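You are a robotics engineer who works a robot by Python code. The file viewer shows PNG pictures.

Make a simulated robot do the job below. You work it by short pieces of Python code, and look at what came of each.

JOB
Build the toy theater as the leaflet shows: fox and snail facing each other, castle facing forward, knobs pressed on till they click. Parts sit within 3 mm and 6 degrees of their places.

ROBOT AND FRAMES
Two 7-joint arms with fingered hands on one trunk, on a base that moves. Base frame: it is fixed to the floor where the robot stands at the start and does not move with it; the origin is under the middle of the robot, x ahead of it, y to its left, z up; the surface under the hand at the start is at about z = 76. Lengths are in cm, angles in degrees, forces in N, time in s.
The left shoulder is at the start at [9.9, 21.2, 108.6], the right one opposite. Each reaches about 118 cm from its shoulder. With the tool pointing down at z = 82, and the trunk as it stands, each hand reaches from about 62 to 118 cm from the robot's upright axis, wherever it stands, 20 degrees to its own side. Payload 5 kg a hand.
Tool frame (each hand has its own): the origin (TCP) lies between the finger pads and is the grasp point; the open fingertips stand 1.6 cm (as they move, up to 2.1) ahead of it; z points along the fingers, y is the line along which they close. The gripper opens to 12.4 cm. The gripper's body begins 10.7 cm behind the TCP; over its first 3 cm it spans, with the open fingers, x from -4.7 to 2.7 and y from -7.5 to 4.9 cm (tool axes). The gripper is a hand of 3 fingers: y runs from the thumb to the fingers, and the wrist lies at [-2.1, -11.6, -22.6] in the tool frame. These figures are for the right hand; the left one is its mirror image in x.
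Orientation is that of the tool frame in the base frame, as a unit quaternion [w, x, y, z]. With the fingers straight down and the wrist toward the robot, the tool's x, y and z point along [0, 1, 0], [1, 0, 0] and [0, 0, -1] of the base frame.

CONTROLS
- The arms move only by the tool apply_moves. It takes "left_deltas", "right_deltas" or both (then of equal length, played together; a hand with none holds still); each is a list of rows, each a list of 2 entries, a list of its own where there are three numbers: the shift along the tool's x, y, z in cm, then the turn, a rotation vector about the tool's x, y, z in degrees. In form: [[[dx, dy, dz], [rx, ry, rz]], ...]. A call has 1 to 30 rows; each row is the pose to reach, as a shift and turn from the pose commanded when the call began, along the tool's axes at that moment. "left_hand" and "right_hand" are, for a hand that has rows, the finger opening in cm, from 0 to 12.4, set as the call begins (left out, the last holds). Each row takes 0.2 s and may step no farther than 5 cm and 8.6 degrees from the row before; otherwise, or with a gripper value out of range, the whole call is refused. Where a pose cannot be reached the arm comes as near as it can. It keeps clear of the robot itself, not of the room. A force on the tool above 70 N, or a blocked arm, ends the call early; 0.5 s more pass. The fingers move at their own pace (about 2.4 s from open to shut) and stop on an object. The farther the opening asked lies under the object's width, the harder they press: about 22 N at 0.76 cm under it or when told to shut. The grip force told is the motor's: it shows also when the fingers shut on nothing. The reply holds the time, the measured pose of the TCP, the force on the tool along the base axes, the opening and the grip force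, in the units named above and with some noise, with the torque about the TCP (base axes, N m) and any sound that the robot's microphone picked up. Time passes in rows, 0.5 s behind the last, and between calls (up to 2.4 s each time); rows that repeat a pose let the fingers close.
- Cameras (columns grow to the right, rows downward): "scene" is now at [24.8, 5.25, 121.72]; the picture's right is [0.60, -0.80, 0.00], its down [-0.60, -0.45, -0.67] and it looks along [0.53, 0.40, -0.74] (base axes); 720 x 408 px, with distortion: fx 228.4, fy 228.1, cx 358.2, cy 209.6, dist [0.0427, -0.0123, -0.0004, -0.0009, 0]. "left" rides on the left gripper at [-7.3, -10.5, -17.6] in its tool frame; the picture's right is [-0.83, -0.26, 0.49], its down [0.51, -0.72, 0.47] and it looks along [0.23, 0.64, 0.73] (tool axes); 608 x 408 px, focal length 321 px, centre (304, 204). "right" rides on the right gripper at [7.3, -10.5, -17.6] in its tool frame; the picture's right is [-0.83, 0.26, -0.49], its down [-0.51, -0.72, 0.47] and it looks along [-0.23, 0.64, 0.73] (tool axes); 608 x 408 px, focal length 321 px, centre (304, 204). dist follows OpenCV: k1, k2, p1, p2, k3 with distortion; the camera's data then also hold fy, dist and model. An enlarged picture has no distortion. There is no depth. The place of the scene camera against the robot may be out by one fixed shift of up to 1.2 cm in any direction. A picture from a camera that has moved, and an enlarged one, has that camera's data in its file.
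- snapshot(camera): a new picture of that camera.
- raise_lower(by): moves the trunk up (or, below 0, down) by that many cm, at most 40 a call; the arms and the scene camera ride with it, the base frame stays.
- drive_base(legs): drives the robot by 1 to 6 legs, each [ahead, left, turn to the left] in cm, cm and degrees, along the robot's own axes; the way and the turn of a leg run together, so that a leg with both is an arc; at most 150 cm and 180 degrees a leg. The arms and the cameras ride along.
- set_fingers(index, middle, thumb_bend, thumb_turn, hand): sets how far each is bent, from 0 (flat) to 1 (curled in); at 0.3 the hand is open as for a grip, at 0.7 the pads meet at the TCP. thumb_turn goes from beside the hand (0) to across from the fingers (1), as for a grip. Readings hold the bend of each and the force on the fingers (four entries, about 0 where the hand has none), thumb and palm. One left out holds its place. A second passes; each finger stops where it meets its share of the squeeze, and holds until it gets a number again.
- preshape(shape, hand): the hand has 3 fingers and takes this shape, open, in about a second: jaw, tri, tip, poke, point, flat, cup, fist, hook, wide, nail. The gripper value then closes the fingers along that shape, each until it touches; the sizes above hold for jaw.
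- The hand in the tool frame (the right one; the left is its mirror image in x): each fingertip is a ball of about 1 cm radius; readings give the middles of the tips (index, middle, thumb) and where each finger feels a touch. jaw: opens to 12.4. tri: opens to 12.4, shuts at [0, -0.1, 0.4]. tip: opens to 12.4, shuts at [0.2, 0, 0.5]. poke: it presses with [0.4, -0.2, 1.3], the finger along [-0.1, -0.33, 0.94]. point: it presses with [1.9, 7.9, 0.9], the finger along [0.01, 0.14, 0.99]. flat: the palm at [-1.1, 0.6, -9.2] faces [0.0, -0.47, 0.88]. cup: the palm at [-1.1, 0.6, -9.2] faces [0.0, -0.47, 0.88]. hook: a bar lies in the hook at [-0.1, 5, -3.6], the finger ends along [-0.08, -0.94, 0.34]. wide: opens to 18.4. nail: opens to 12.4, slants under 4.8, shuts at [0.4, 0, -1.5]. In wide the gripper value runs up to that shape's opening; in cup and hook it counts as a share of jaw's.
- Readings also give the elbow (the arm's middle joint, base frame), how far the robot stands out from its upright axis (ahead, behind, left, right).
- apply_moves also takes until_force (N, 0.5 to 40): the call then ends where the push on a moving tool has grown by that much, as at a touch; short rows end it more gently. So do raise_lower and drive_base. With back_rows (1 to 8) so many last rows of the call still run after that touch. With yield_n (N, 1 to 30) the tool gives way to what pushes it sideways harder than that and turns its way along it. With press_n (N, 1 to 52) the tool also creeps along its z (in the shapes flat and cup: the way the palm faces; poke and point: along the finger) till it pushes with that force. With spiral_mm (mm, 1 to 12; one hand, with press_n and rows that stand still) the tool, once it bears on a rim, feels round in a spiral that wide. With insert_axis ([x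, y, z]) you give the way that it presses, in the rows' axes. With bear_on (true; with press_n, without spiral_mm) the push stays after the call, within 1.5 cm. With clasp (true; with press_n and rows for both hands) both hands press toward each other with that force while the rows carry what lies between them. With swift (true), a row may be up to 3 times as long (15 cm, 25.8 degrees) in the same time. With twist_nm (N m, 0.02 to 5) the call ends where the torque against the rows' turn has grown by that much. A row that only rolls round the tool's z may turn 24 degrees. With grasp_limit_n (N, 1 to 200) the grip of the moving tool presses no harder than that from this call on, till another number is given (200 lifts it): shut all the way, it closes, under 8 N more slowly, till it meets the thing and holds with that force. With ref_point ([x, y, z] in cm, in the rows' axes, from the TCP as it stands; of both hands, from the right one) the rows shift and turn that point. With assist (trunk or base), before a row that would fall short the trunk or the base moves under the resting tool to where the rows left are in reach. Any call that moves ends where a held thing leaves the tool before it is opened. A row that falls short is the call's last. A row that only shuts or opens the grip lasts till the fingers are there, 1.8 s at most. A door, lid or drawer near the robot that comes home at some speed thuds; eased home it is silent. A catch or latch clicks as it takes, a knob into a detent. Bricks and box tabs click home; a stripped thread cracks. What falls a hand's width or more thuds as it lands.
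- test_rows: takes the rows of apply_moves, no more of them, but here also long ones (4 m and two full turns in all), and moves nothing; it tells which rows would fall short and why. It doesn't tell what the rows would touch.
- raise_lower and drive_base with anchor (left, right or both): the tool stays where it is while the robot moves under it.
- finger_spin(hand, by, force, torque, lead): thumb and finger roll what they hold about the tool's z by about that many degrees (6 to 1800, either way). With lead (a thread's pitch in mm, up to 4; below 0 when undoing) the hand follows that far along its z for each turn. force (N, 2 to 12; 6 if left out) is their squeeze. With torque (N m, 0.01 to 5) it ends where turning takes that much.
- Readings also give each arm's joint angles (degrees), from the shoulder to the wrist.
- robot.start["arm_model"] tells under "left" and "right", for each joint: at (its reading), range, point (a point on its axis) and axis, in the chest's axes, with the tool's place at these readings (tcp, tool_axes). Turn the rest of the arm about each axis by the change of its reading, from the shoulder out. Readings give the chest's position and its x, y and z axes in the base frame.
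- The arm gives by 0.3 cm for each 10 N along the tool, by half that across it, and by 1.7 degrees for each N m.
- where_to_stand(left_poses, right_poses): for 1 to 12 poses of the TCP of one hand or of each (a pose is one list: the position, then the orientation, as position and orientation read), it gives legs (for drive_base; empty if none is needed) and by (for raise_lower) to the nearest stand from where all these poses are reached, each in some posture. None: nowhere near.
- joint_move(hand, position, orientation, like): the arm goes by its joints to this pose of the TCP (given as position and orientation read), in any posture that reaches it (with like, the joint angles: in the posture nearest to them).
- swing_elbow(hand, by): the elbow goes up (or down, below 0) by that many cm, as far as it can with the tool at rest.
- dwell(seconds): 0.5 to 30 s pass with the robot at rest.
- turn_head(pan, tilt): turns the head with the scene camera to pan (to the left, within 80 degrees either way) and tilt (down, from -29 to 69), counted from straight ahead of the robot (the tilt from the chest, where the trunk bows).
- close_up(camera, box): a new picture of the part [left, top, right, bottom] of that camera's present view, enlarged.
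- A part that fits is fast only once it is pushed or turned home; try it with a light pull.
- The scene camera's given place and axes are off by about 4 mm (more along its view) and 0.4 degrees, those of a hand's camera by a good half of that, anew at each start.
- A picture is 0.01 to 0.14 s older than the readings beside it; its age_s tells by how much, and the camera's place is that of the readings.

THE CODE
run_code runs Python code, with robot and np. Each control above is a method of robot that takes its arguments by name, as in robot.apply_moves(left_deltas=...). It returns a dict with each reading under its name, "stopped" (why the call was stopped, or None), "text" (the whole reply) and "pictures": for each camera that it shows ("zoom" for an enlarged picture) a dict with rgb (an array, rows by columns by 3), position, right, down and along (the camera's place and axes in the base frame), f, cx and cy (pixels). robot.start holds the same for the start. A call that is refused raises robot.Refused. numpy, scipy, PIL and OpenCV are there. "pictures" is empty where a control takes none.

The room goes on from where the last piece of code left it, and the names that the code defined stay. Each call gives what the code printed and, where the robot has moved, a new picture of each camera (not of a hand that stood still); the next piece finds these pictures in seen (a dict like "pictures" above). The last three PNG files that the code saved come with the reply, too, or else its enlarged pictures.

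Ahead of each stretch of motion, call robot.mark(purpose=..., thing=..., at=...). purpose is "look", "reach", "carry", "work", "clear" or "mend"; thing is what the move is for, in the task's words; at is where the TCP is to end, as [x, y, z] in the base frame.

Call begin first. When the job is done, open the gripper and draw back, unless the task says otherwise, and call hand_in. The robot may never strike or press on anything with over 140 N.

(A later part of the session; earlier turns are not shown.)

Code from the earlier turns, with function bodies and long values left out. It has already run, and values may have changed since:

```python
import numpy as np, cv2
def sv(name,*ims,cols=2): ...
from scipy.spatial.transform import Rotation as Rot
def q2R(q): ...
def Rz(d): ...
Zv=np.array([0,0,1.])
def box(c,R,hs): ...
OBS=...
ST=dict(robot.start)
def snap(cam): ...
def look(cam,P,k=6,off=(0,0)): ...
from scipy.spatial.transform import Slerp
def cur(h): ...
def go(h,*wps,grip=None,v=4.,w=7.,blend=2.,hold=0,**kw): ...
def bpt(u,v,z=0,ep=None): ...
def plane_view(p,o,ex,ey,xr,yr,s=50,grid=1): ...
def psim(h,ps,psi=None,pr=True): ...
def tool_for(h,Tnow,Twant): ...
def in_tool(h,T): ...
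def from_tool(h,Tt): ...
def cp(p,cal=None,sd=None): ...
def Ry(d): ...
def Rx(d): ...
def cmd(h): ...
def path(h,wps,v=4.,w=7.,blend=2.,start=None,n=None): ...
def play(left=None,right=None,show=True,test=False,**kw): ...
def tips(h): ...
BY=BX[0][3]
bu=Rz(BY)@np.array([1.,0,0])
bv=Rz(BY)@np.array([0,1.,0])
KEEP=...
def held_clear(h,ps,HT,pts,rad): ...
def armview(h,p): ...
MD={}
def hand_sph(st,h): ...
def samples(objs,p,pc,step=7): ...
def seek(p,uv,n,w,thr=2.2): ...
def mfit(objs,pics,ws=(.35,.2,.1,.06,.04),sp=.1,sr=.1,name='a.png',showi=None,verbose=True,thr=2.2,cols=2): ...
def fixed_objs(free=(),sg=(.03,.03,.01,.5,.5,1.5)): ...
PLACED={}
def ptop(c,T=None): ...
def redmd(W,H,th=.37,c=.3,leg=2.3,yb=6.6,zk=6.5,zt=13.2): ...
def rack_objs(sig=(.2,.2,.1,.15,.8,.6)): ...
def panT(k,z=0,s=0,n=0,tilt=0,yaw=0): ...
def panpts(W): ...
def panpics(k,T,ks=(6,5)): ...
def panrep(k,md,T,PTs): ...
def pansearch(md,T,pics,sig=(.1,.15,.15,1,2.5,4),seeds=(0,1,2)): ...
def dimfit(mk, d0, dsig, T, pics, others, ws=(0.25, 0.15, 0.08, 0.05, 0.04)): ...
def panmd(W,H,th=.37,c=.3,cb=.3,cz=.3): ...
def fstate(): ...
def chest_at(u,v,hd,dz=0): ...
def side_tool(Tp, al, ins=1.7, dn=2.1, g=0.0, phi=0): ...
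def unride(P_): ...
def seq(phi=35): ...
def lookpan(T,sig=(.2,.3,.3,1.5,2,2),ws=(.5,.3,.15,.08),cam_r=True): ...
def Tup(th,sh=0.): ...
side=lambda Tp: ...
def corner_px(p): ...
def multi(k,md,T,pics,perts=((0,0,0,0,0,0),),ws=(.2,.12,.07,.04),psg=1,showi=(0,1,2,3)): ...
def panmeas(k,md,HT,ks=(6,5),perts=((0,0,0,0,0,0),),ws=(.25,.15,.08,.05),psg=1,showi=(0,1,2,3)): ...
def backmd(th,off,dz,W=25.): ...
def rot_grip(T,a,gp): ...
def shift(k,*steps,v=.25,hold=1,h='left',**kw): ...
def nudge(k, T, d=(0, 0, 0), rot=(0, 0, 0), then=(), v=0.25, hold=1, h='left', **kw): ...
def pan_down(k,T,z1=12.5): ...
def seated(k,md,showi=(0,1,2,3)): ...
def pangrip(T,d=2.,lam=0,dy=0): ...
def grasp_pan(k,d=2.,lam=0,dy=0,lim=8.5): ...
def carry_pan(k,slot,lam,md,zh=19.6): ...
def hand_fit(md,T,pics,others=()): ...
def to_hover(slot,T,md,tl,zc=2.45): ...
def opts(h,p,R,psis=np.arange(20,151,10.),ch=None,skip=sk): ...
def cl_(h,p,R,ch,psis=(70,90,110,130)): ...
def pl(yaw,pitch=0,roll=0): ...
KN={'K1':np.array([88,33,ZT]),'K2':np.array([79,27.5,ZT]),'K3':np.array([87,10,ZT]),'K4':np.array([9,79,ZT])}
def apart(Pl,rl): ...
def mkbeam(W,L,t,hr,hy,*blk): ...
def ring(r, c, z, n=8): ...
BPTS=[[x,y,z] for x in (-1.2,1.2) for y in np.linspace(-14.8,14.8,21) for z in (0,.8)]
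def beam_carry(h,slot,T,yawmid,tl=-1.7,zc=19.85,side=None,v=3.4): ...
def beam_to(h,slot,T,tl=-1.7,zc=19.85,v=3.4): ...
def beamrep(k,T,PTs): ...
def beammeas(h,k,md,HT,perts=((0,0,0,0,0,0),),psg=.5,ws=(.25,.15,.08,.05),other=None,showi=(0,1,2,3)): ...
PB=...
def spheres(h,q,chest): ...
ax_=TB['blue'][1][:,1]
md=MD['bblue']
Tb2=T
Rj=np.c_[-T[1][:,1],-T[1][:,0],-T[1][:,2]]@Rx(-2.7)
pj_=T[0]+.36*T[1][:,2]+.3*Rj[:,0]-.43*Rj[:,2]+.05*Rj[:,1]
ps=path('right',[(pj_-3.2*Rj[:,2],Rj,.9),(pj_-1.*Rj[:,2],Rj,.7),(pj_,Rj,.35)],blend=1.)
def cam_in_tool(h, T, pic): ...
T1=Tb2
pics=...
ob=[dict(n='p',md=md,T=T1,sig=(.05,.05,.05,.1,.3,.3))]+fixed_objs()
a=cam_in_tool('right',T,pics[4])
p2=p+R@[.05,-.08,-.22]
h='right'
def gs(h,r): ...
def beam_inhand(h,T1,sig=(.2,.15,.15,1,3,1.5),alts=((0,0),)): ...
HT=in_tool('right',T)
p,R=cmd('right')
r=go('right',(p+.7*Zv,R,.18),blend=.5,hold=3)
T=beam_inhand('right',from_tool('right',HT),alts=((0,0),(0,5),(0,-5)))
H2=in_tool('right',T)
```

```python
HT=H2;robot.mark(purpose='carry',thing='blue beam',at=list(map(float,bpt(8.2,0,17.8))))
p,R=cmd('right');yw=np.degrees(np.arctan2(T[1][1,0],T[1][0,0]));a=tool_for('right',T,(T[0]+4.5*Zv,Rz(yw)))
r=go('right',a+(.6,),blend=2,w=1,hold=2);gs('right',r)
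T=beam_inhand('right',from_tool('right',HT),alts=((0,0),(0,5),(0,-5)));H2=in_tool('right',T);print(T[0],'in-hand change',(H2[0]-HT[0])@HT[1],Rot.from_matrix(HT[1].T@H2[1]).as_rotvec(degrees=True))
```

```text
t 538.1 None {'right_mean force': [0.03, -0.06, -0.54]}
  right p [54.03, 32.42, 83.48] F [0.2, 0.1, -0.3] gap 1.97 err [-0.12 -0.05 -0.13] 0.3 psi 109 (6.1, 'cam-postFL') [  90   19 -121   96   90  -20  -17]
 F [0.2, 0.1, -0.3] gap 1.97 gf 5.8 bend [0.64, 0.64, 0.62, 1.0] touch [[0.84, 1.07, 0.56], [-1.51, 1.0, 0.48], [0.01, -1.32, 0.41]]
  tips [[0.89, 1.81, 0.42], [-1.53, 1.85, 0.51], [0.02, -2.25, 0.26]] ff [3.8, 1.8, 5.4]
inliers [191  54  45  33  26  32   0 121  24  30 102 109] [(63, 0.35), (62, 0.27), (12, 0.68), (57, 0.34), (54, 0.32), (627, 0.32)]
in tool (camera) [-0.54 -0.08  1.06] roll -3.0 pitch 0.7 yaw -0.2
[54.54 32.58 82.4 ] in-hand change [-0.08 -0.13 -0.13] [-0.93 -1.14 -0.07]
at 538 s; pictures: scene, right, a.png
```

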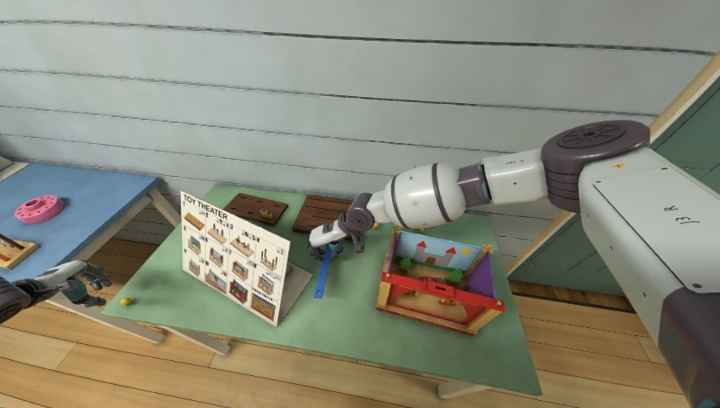

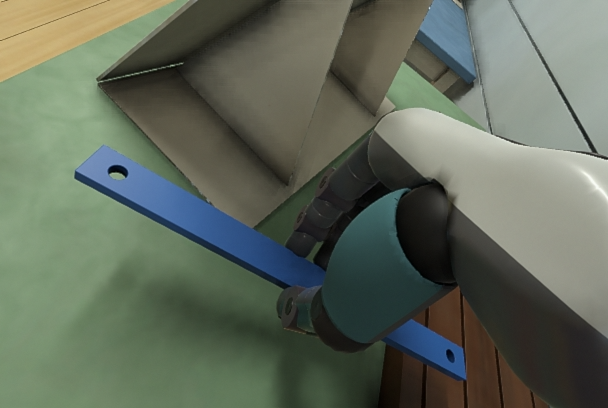

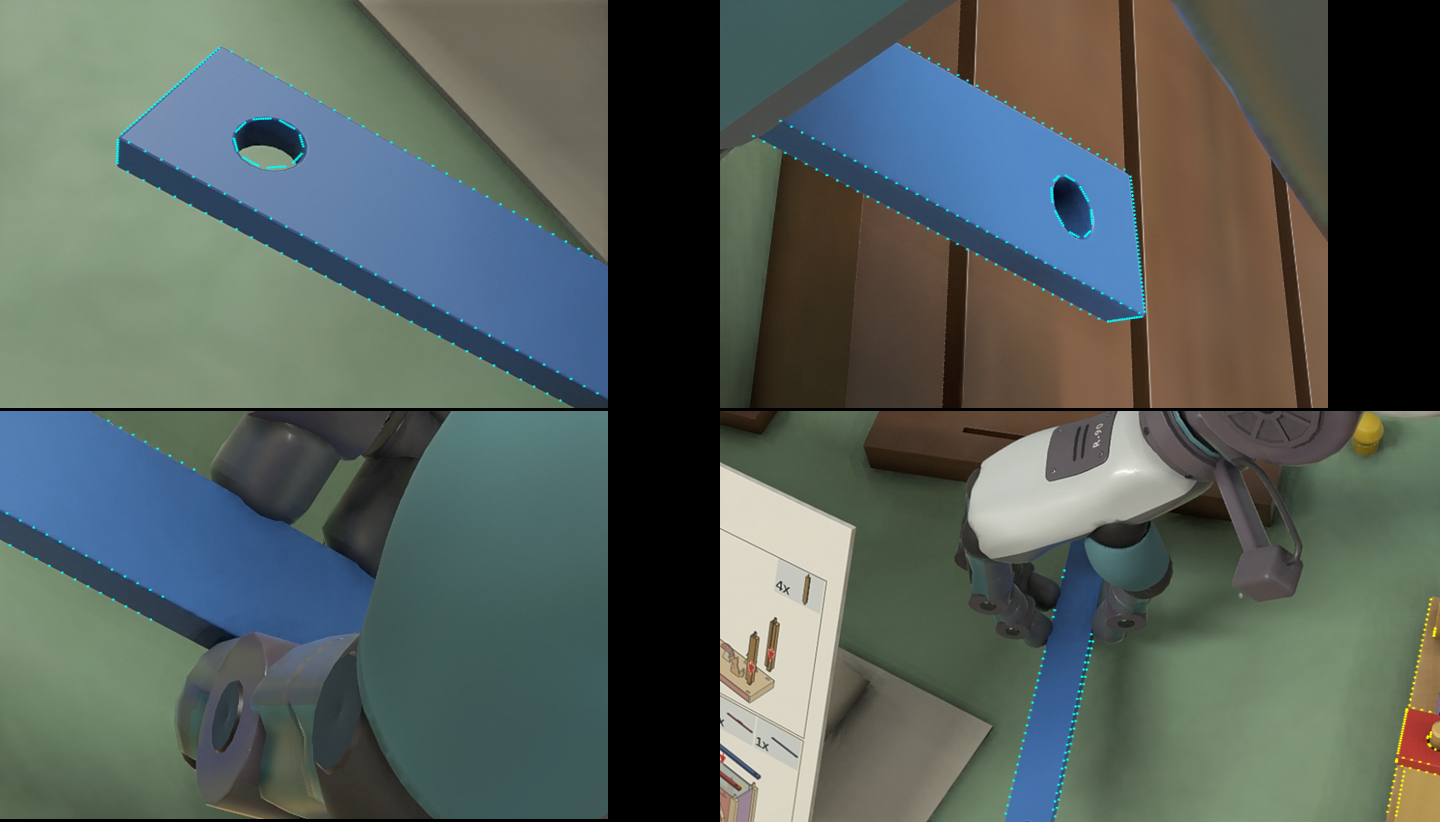

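```python
def inhand_only(h,HT0,name=None):
    T1=from_tool(h,HT0);pics=[look(h,T1[0]-12.5*T1[1][:,1],3.5),look(h,T1[0]+12.5*T1[1][:,1],4.5),look(h,T1[0]-4*T1[1][:,1],3),snap(h)]
    ob=[dict(n='p',md=md,T=T1,sig=(.5,.5,.5,3,5,3))];mfit(ob,pics,ws=(.25,.15,.08,.05,.04),sp=1e-4,sr=1e-4,name=name,verbose=False);a=cam_in_tool(h,ob[0]['T'],pics[3])
    print('in tool',np.round(a[0],3).tolist(),'roll %.2f pitch %.2f yaw %.2f'%tuple(np.degrees([a[1][2,0],a[1][2,1],a[1][0,0]])));return a,pics
HT=H2;a0,pA=inhand_only('right',HT);a0,pA=inhand_only('right',a0)
p,R=cmd('right');r=go('right',(p+3*Zv,R,.7),blend=2,hold=2);gs('right',r)
a1,pB=inhand_only('right',a0);a1,pB=inhand_only('right',a1,'a.png')
```

```text
in tool [-0.538, -0.075, 1.06] roll -3.12 pitch 0.68 yaw -0.19
in tool [-0.537, -0.073, 1.061] roll -3.09 pitch 0.67 yaw -0.18
t 540.0 None {'right_mean force': [-0.33, -0.1, -0.54]}
  right p [54.09, 32.36, 86.49] F [-0.6, -0.9, -1.1] gap 1.87 err [-0.02 -0.09 -0.07] 0.2 psi 110 (7.1, 'knuck-leaf') [  93   20 -120   99   91  -21  -15]
 F [-0.6, -0.9, -1.1] gap 1.87 gf 6.5 bend [0.64, 0.64, 0.63, 1.0] touch [[0.87, 1.09, 0.5], [-1.44, 1.01, 0.53], [0.07, -1.34, 0.39]]
  tips [[0.89, 1.81, 0.42], [-1.53, 1.85, 0.51], [0.12, -2.15, 0.37]] ff [4.0, 1.5, 5.4]
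in tool [-0.514, -0.093, 1.068] roll -2.25 pitch 0.51 yaw 1.20
in tool [-0.517, -0.096, 1.064] roll -2.27 pitch 0.54 yaw 1.18
at 540 s; pictures: scene, right, a.png
```

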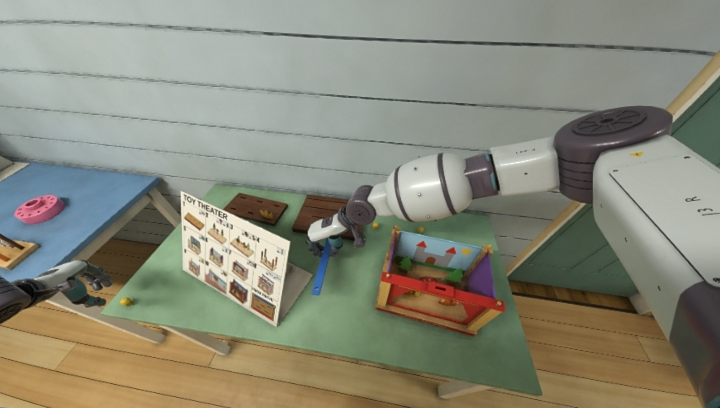

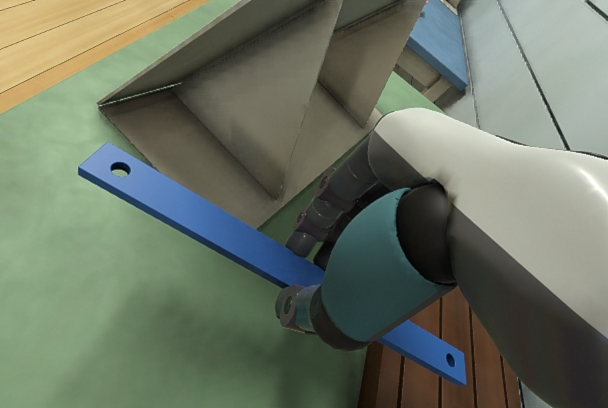

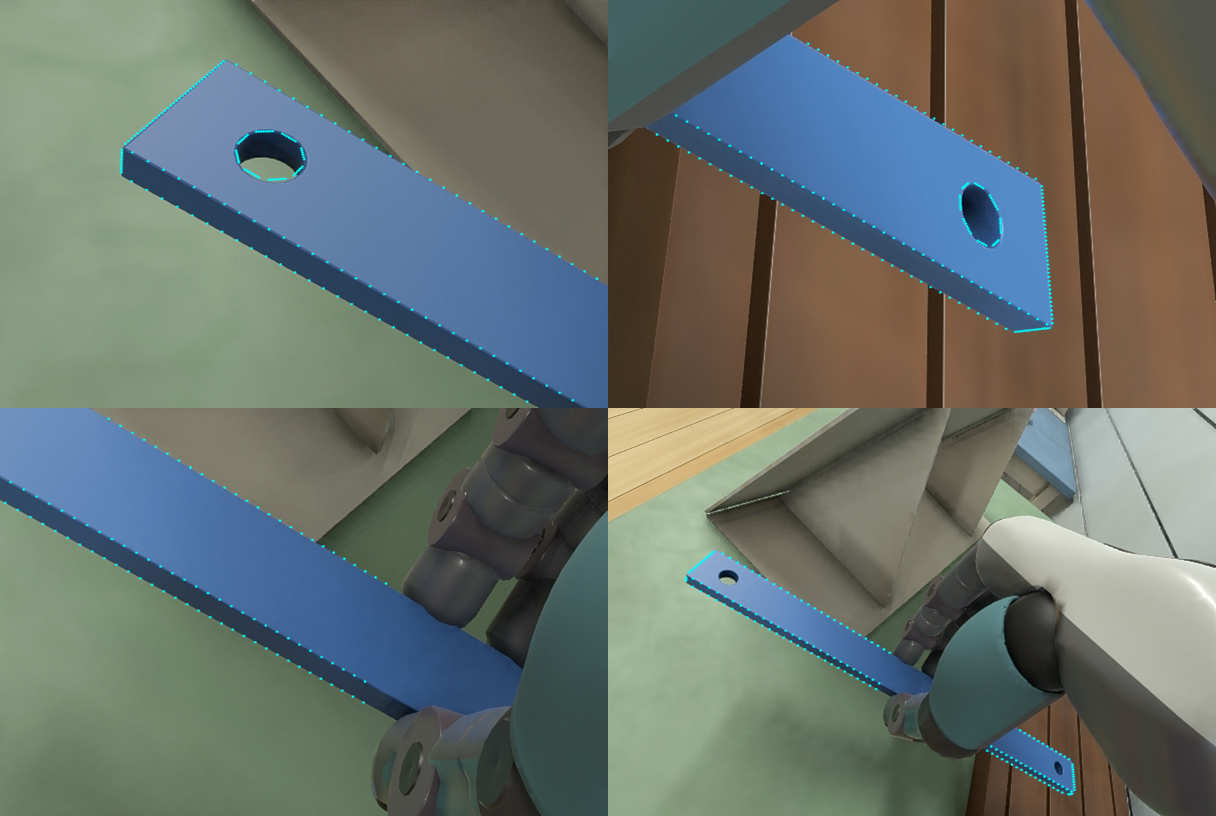

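```python
HT=a1;T=from_tool('right',HT);p,R=cmd('right');a=tool_for('right',T,panT('back',19.85,tilt=-1.7));sl=Slerp([0,1],Rot.from_matrix([R,a[1]]));zt=a[0][2]+1.6
pm=np.array([72.,22.,zt]);p1=np.r_[(p+2.5*ax_)[:2],zt-1.]
wA=[(p+7*Zv+.8*ax_,R,2.),(p1,sl(.03).as_matrix(),2.)];psA=path('right',wA,blend=2.5,w=5)
wB=[(pm,sl(.62).as_matrix()),(np.r_[(a[0]+2.5*bu+3*bv)[:2],zt],sl(.96).as_matrix()),(a[0]+.9*Zv,a[1],1.3),a+(.7,)];psB=path('right',wB,v=2.8,w=6,blend=2.5,start=psA[-1])
o_=psim('right',psA+psB);print(len(psA),len(psB),held_clear('right',psA+psB[:-3],HT,BPTS,0),[x[2][0] for x in o_]);print(play(right=(psA+psB)[-30:],test=True))
r=play(right=psA);gs('right',r)
a2,pB=inhand_only('right',HT);a2,pB=inhand_only('right',a2,'a.png')
```

```text
unreach 0 min (2.5, 'tip-postBL') psi [110, 110, 110, 110, 106, 104, 104, 104, 104, 104, 104] end q [  98.   42. -109.   93.  121.  -94. -125.] marg 21
10 22 (1.5, 'postBL', 28) [6.9, 6.7, 6.6, 6.3, 6.4, 6.9, 6.9, 7.2, 7.6, 7.8, 8.1, 8.8, 10.2, 11.9, 11.2, 9.6, 8.3, 7.4, 6.9, 5.3, 3.6, 2.7, 2.5, 3.8, 4.4, 4.2, 4.1, 3.9, 3.8, 3.5, 3.2, 3.1]
every row is in reach
right fingertips at the last pose, as now bent (base frame): [[71.1, 0.1, 99.4], [70.2, 2.3, 99.4], [74.6, 2.2, 99.3]]
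t 542.5 None {}
  right p [56.24, 33.32, 100.54] F [0.2, 0.3, -0.9] gap 1.87 err [-0.15 -0.11  0.07] 0.3 psi 106 (7.8, 'knuck-leaf') [ 100   24 -112  102  104  -33  -24]
 F [0.2, 0.3, -0.9] gap 1.87 gf 5.6 bend [0.64, 0.64, 0.63, 1.0] touch [[0.91, 1.03, 0.57], [-1.45, 1.03, 0.46], [0.09, -1.28, 0.39]]
  tips [[0.89, 1.81, 0.42], [-1.53, 1.85, 0.51], [0.12, -2.15, 0.37]] ff [4.0, 1.5, 5.4]
in tool [-0.527, -0.098, 1.067] roll -2.52 pitch 0.64 yaw 1.17
in tool [-0.53, -0.1, 1.065] roll -2.57 pitch 0.66 yaw 1.16
at 542 s; pictures: scene, right, a.png
```

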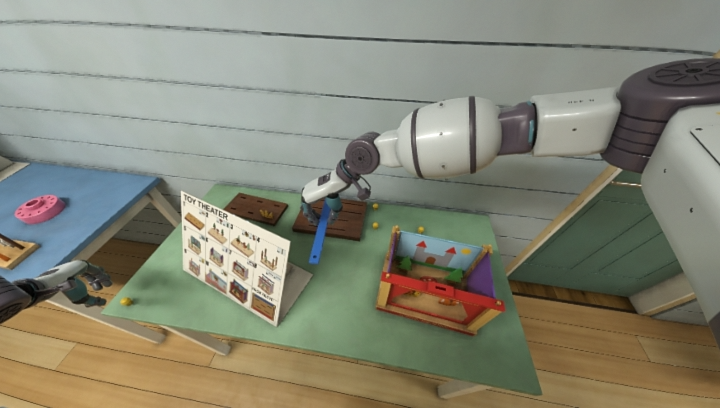

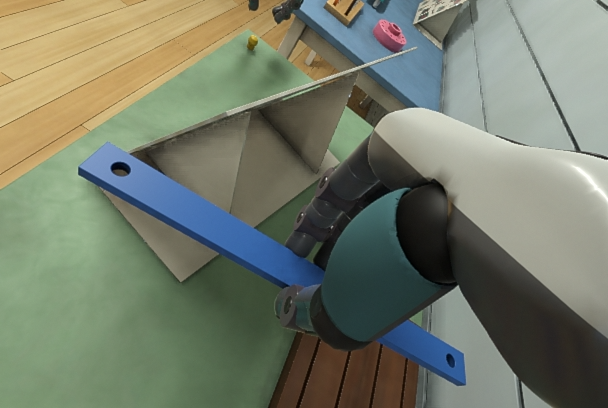

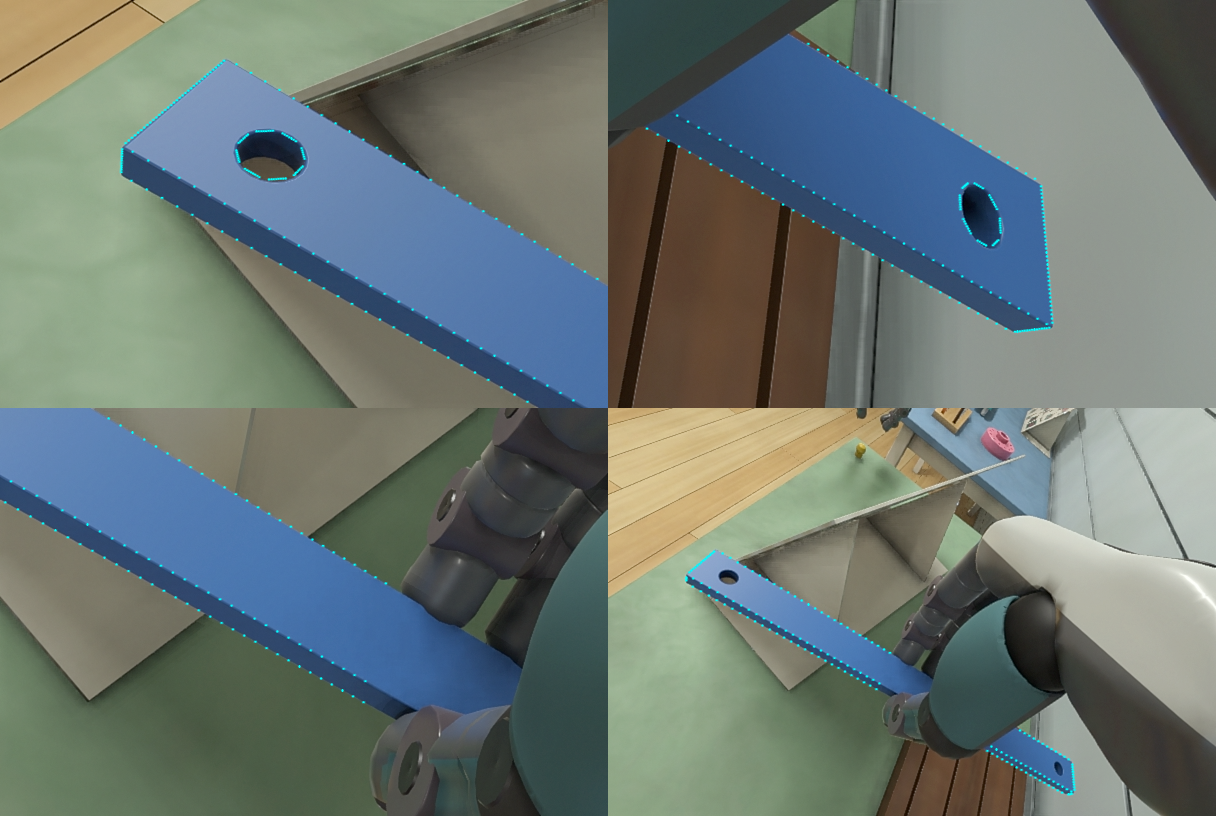

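```python
HT=a2;r=play(right=psB+[psB[-1]]);gs('right',r)
if not r['stopped']: T,E,pp,ob=beammeas('right','back',md,HT,PB)
```

```text
t 547.2 None {}
  right p [72.44, 1.63, 99.78] F [1.3, -0.3, -0.1] gap 1.93 err [-0.04  0.04 -0.09] 0.2 psi 99 (3.0, 'tip-back') [  93   43 -103   93  118  -97 -123]
 F [1.3, -0.3, -0.1] gap 1.93 gf 5.8 bend [0.64, 0.64, 0.63, 1.0] touch [[0.86, 1.1, 0.41], [-1.5, 1.18, 0.46], [0.12, -1.3, 0.45]]
  tips [[0.89, 1.81, 0.42], [-1.53, 1.85, 0.51], [0.13, -2.2, 0.24]] ff [3.7, 1.7, 5.4]
276 275 278 276 277 inliers [275 217 200  54  23  39   0 332  24  76 121 124] [(144, 0.5), (139, 0.66), (270, 0.38), (239, 0.33), (334, 0.46), (642, 0.38)]
beam centre n,s,z [-0.01  0.16 19.67] tilt,roll,yaw [-2.5  -1.14  1.31]
   BL hole-peg n -0.289 s 0.034 z 0.36 | peg dn -0.02 ds 0.11
   BR hole-peg n 0.266 s 0.138 z 1.54 | peg dn 0.02 ds 0.04
   in-hand change [ 0.01  0.09 -0.08] [-0.79 -0.79  1.1 ]
at 547 s; pictures: scene, right, a.png
```

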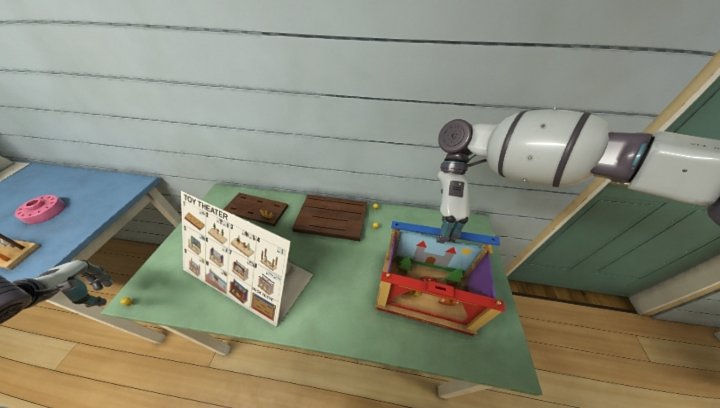

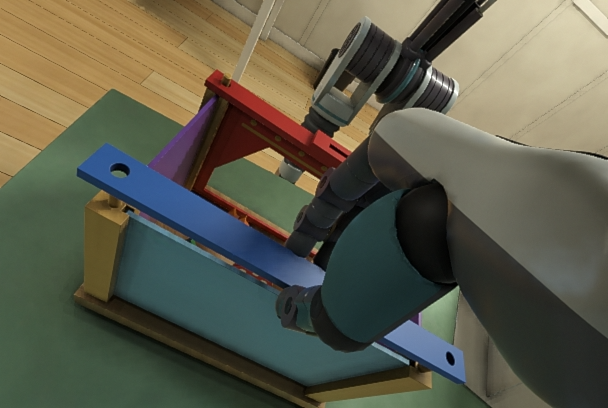

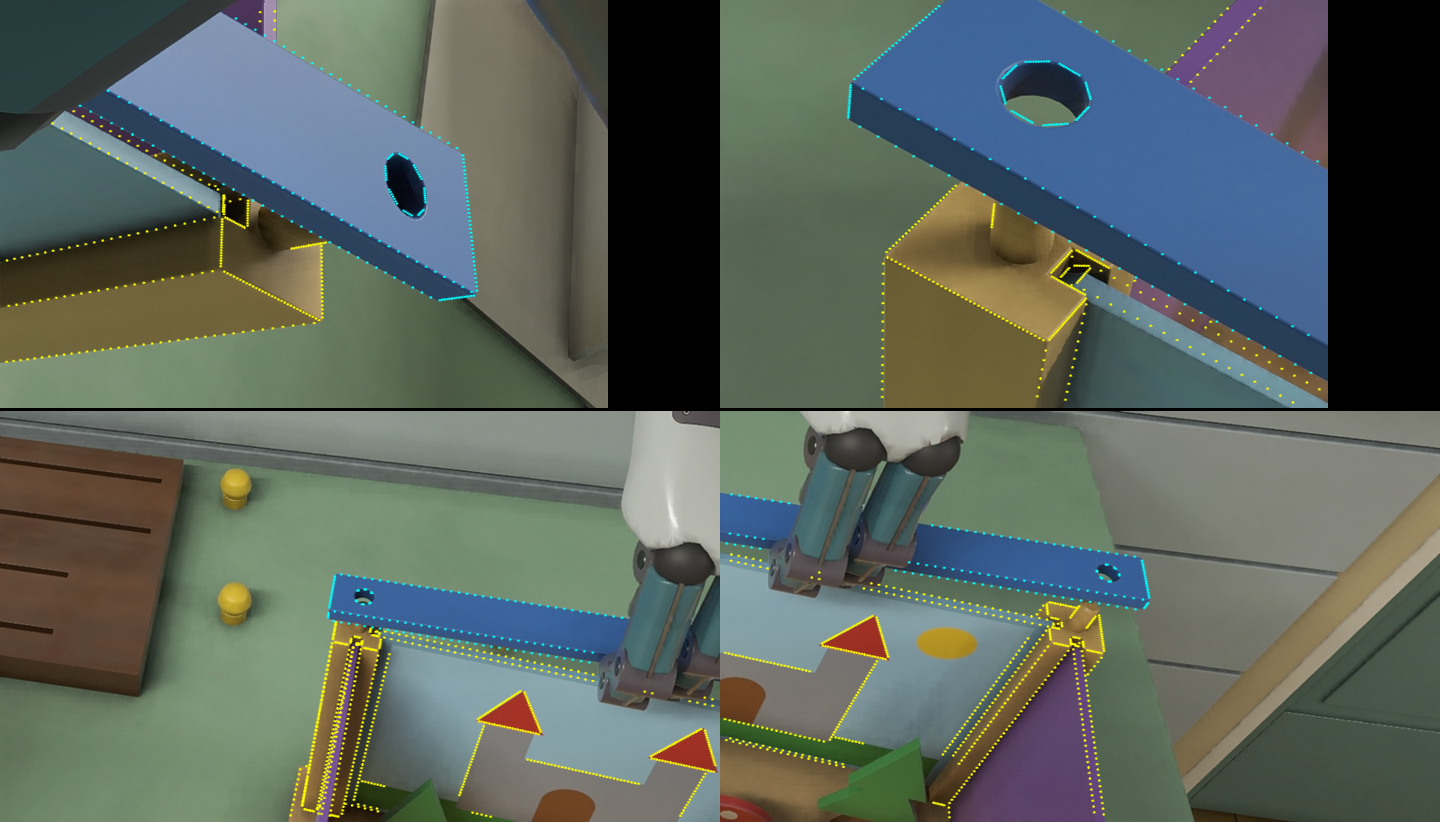

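```python
HT=in_tool('right',T)
r=nudge('back',T,(.01,-.06,-.28),(.5,.8,-1.25),v=.1,h='right');gs('right',r)
T,E,pp,ob=beammeas('right','back',md,HT,PB)
```

```text
t 548.2 None {}
  right p [72.54, 1.6, 99.44] F [0.1, 0.4, -0.9] gap 1.93 err [ 0.04  0.06 -0.12] 0.4 psi 99 (2.8, 'tip-back') [  93   43 -102   93  119  -96 -123]
 F [0.1, 0.4, -0.9] gap 1.93 gf 5.5 bend [0.64, 0.64, 0.63, 1.0] touch [[0.93, 1.02, 0.5], [-1.5, 1.05, 0.49], [0.13, -1.27, 0.47]]
  tips [[0.89, 1.81, 0.42], [-1.53, 1.85, 0.51], [0.13, -2.2, 0.24]] ff [3.7, 1.7, 5.6]
275 206 276 276 275 inliers [274 189 188  60  23  39   0 318  24  77 123 133] [(124, 0.33), (143, 0.7), (260, 0.39), (233, 0.33), (329, 0.42), (631, 0.37)]
beam centre n,s,z [ 0.02  0.13 19.41] tilt,roll,yaw [-2.29 -0.37 -0.2 ]
   BL hole-peg n 0.024 s 0.030 z 0.17 | peg dn 0.04 ds 0.09
   BR hole-peg n -0.056 s 0.114 z 1.24 | peg dn 0.02 ds 0.02
   in-hand change [-0.06  0.02  0.08] [-0.08  0.23 -0.1 ]
at 548 s; pictures: scene, a.png
```

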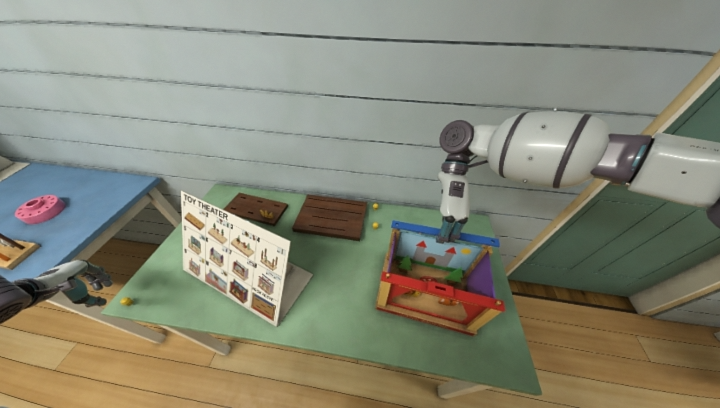

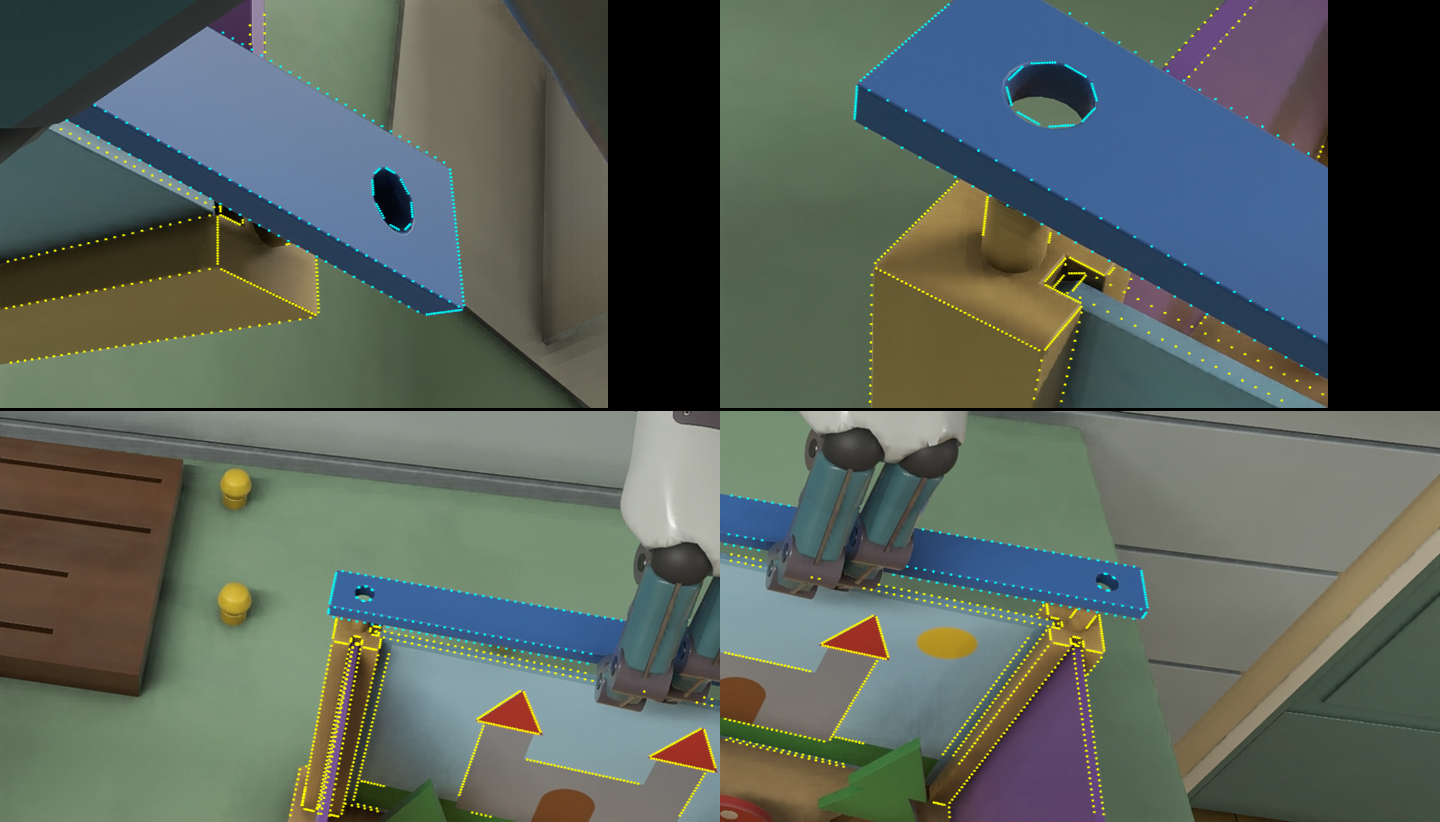

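```python
HT=in_tool('right',T)
r=shift('back',(0,-.04,-.35),(0,-.02,-.55),v=.22,h='right');gs('right',r)
T,E,pp,ob=beammeas('right','back',md,HT,PB)
```

```text
t 549.7 None {}
  right p [72.52, 1.46, 98.69] F [0.1, -0.3, 0.0] gap 1.93 err [-0.01 -0.05  0.08] 0.2 psi 99 (2.0, 'tip-back') [  92   43 -102   92  118  -96 -123]
 F [0.1, -0.3, 0.0] gap 1.93 gf 6.4 bend [0.64, 0.64, 0.63, 1.0] touch [[0.89, 1.08, 0.4], [-1.53, 1.02, 0.56], [0.12, -1.31, 0.37]]
  tips [[0.89, 1.81, 0.42], [-1.53, 1.85, 0.51], [0.13, -2.2, 0.24]] ff [3.7, 1.8, 5.4]
277 276 277 277 277 inliers [277 170 169  64  23  42   0 293  27  78 129 130] [(113, 0.38), (130, 0.42), (238, 0.41), (222, 0.35), (314, 0.36), (621, 0.36)]
beam centre n,s,z [ 0.08  0.03 18.56] tilt,roll,yaw [-2.22 -0.51 -0.13]
   BL hole-peg n 0.068 s -0.062 z -0.66 | peg dn 0.04 ds 0.08
   BR hole-peg n 0.025 s 0.003 z 0.37 | peg dn 0.02 ds 0.04
   in-hand change [ 0.12  0.03 -0.1 ] [ 0.07 -0.14  0.07]
at 550 s; pictures: scene, right, a.png
```

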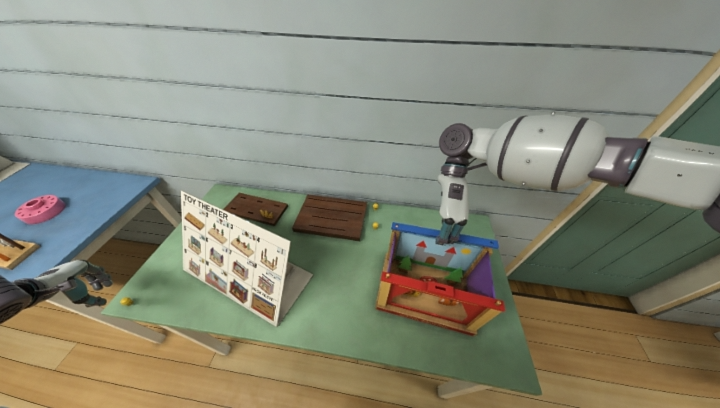

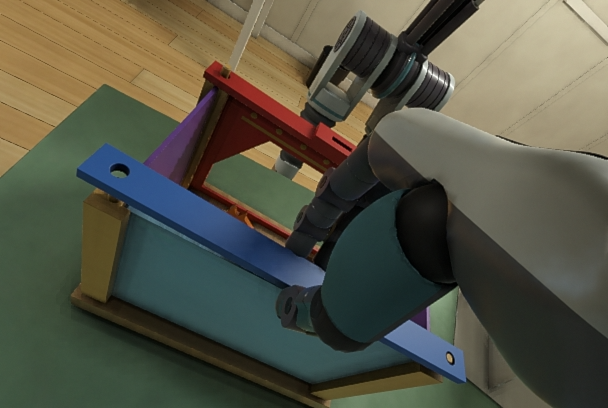

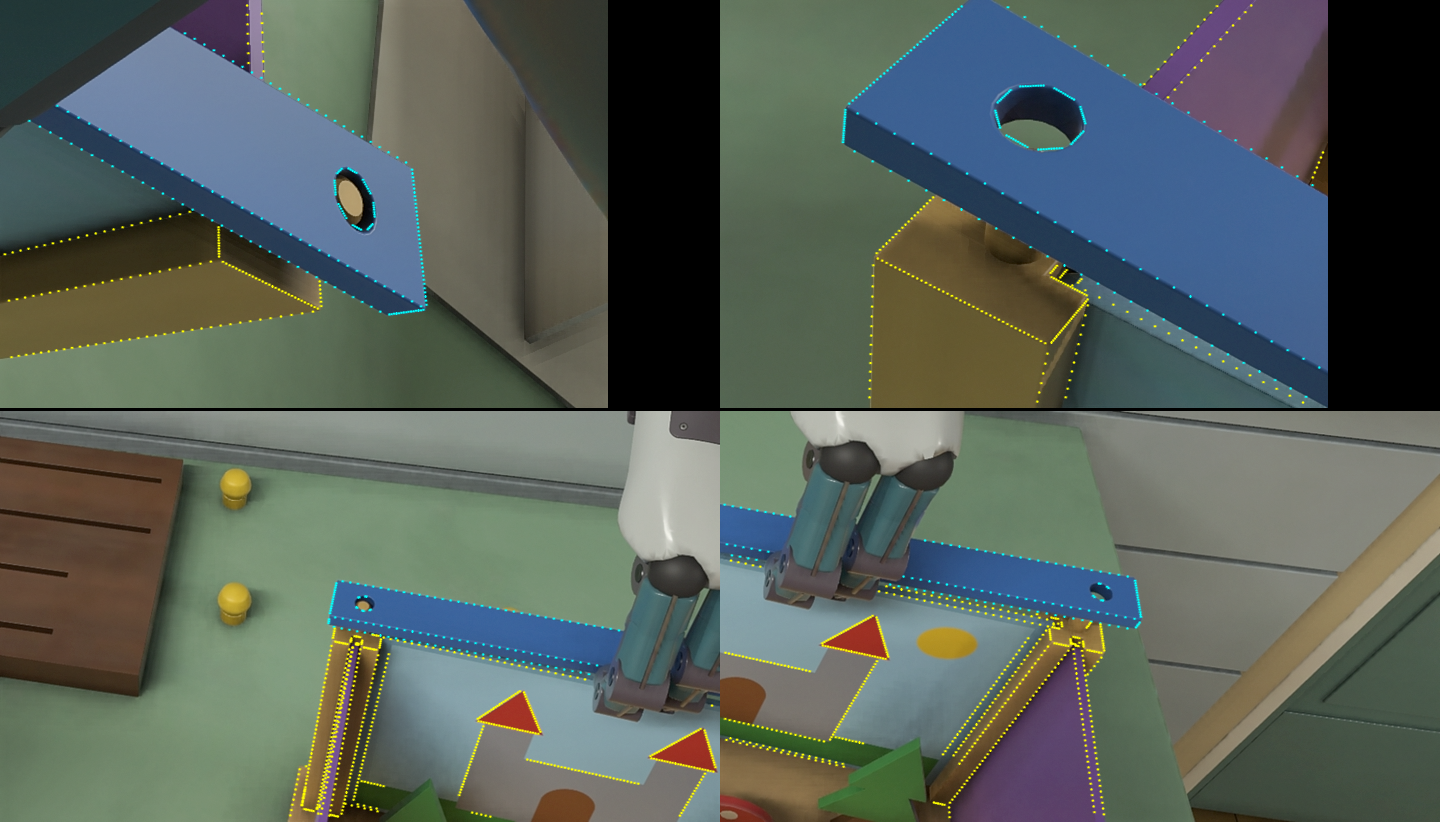

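```python
HT=in_tool('right',T)
r=shift('back',(-.02,0,-.9),v=.22,h='right',hold=0);gs('right',r)
T,E,pp,ob=beammeas('right','back',md,HT,PB[:3])
```

```text
t 551.1 None {}
  right p [72.53, 1.29, 97.7] F [-0.7, -0.7, -1.1] gap 1.93 err [ 0.02 -0.19 -0.04] 0.1 psi 99 (1.3, 'tip-back') [  91   43 -102   92  118  -96 -124]
 F [-0.7, -0.7, -1.1] gap 1.93 gf 6.3 bend [0.64, 0.64, 0.63, 1.0] touch [[0.94, 1.14, 0.56], [-1.49, 1.09, 0.4], [0.06, -1.28, 0.44]]
  tips [[0.89, 1.81, 0.42], [-1.53, 1.85, 0.51], [0.13, -2.2, 0.24]] ff [3.7, 1.8, 5.4]
260 183 261 inliers [264 159 145  57  23  38   0 252  26  80 132 133] [(102, 0.31), (122, 0.5), (218, 0.42), (196, 0.41), (313, 0.36), (591, 0.38)]
beam centre n,s,z [ 0.06  0.   17.57] tilt,roll,yaw [-2.06 -0.97 -0.22]
   BL hole-peg n 0.052 s -0.077 z -1.62 | peg dn 0.07 ds 0.07
   BR hole-peg n -0.010 s -0.014 z -0.65 | peg dn 0.02 ds 0.03
   in-hand change [0.03 0.14 0.  ] [ 0.16 -0.46 -0.11]
at 551 s; pictures: scene, right, a.png
```

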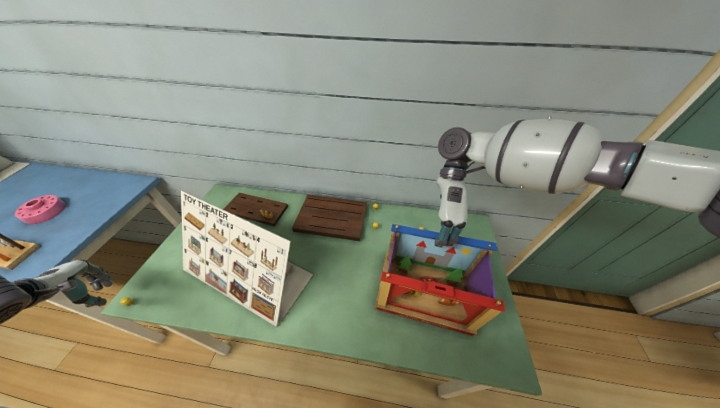

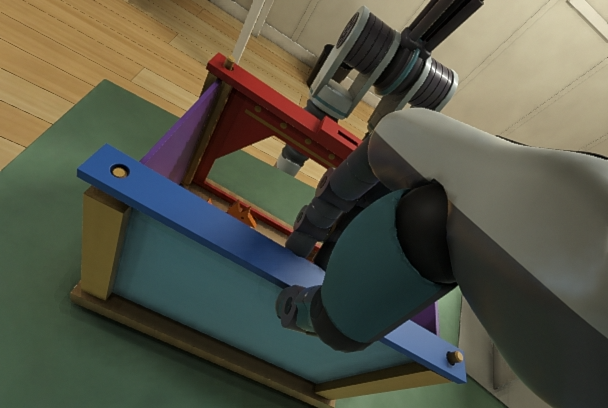

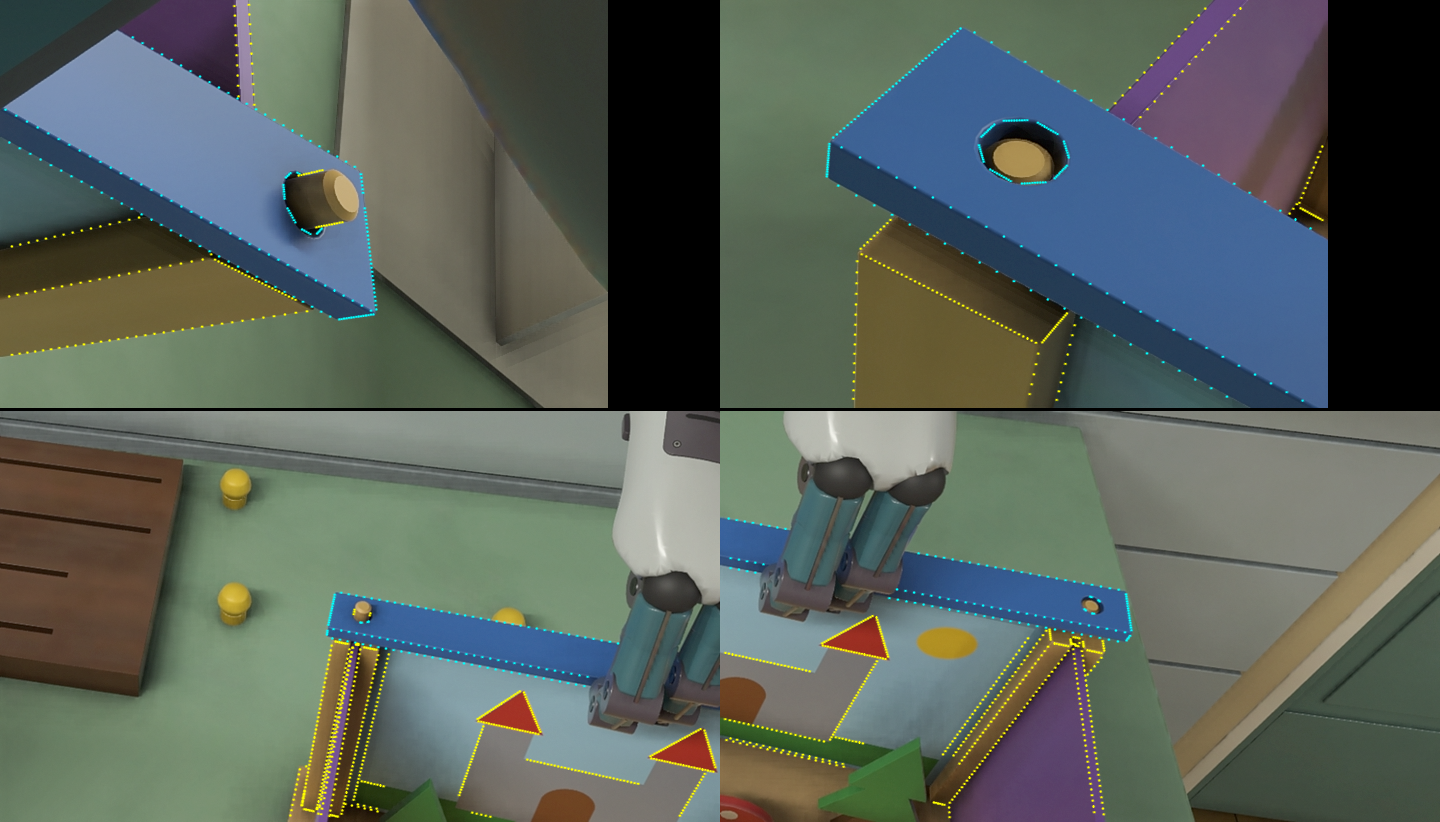

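```python
HT=in_tool('right',T)
r=nudge('back',T,(-.03,.03,-.45),(2.05,.8,0),then=[(0,0,-.45)],v=.17,hold=0,h='right',until_force=2);gs('right',r)
T,E,pp,ob=beammeas('right','back',md,HT,PB[:1])
```

```text
t 553.2 stopped in row 7 (right hand): the force on the tool changed by as much as was asked; the commanded pose now lies on the row's line, as far along as the tool got {}
  right p [72.5, 1.38, 97.0] F [-0.3, -0.5, 1.0] gap 1.91 err [-0.01 -0.02  0.2 ] 0.1 psi 99 (0.9, 'tip-back') [  90   44 -102   91  118  -95 -126]
 F [-0.3, -0.5, 1.0] gap 1.91 gf 5.2 bend [0.64, 0.64, 0.63, 1.0] touch [[0.84, 1.05, 0.49], [-1.66, 1.0, 0.51], [0.16, -1.46, 0.4]]
  tips [[0.89, 1.81, 0.42], [-1.62, 1.84, 0.54], [0.16, -2.15, 0.44]] ff [3.4, 2.0, 5.3]
239 inliers [245 153 124  74  23  40   0 248  29  84 134 131] [(94, 0.4), (106, 0.54), (214, 0.42), (180, 0.41), (308, 0.33), (586, 0.37)]
beam centre n,s,z [ 0.1   0.09 16.91] tilt,roll,yaw [-0.03 -0.57 -0.29]
   BL hole-peg n 0.022 s -0.004 z -1.81 | peg dn 0.14 ds 0.09
   BR hole-peg n -0.012 s 0.069 z -1.79 | peg dn 0.05 ds 0.02
   in-hand change [ 0.06 -0.06  0.01] [-0.16 -0.47 -0.1 ]
at 553 s; pictures: scene, right, a.png
```

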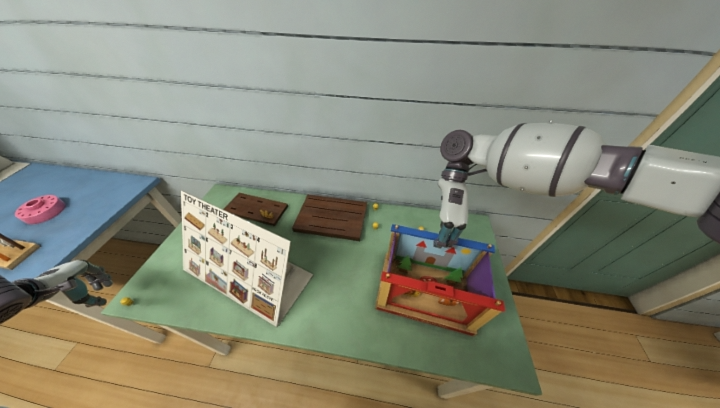

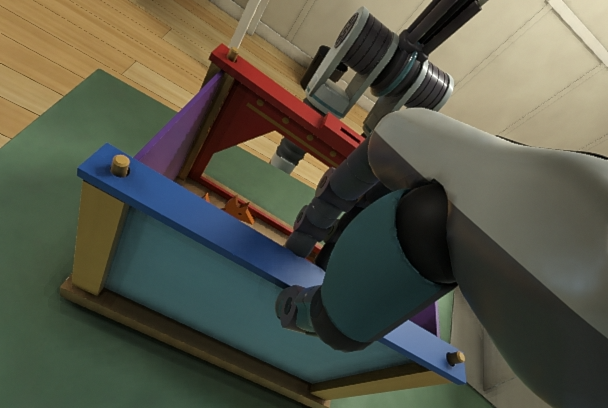

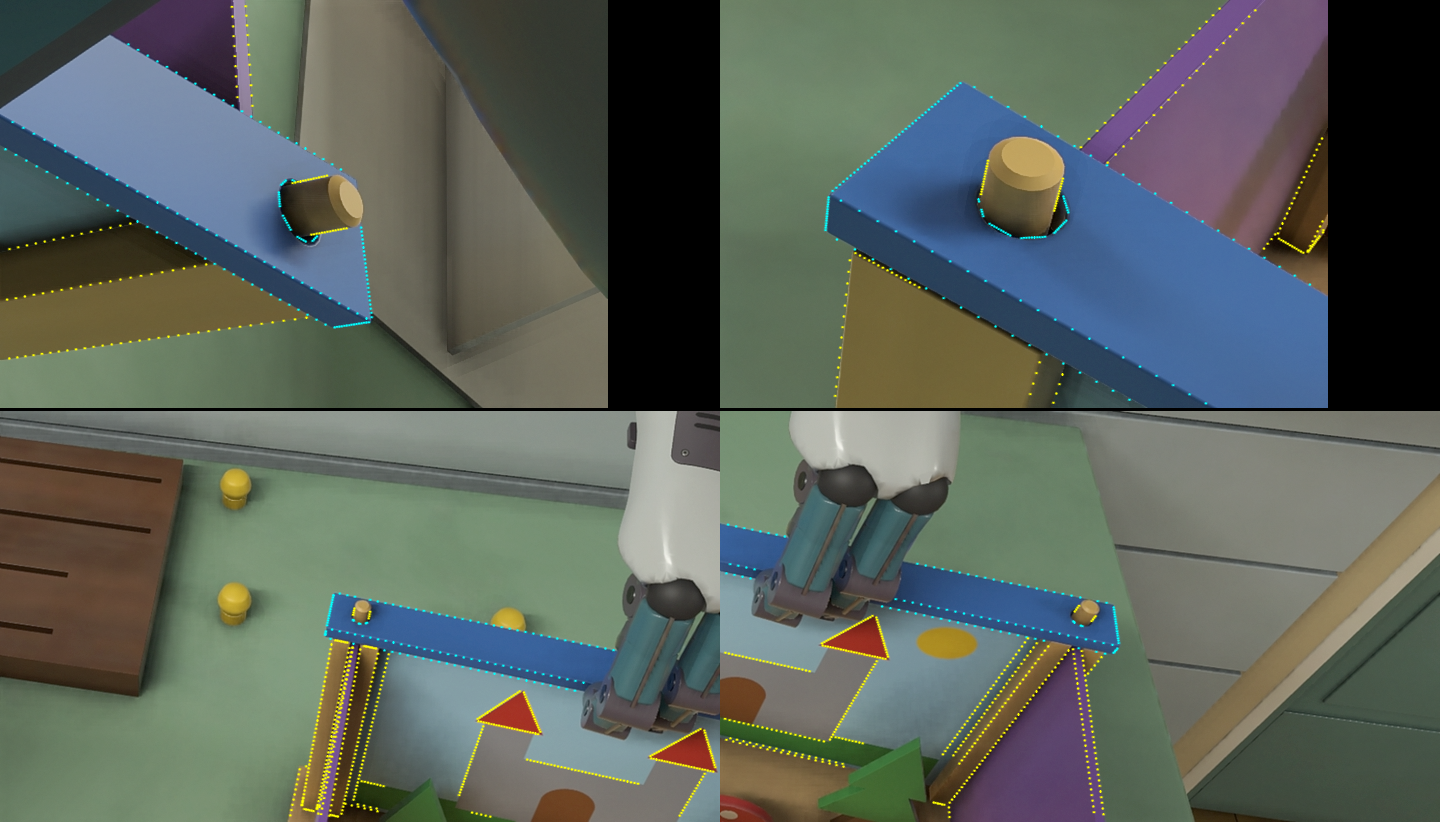

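```python
PLACED['bblue']=(MD['bblue'],T);OBS['bblue']=box(bpt(8.2,0,17.3),Rz(BY),[1.2,14.8,.4])
def side_view(p,P,s=110):
    pc=cp(p);d=P-pc['position'];ex=np.cross(Zv,d);ex/=-np.linalg.norm(ex);print('elev',np.degrees(np.arctan2(-d[2],np.linalg.norm(d[:2]))),np.linalg.norm(d))
    ey=np.cross(ex,d);ey/=np.linalg.norm(ey);ey*=np.sign(ey[2]);return plane_view(p,P,ex,ey,(-2.5,2.5),(-2.5,2.5),s=s,grid=.5)
Lz=look('scene',np.array([30,62,84.]),6)
sv('a.png',side_view(KEEP['kR'][1],KN['K2']+1.5*Zv),side_view(KEEP['k4'][0],KN['K4']+1.5*Zv),side_view(KEEP['kS'][0],KN['K2']+1.5*Zv),cols=3);sv('b.png',Lz,look('left',np.array([27,70,81.]),3))
```

```text
elev 28.29515372285496 70.94089019996251
elev 62.99814406048201 28.123521502872432
elev 51.65166395869395 96.24205059419258
at 553 s; pictures: a.png, b.png
```

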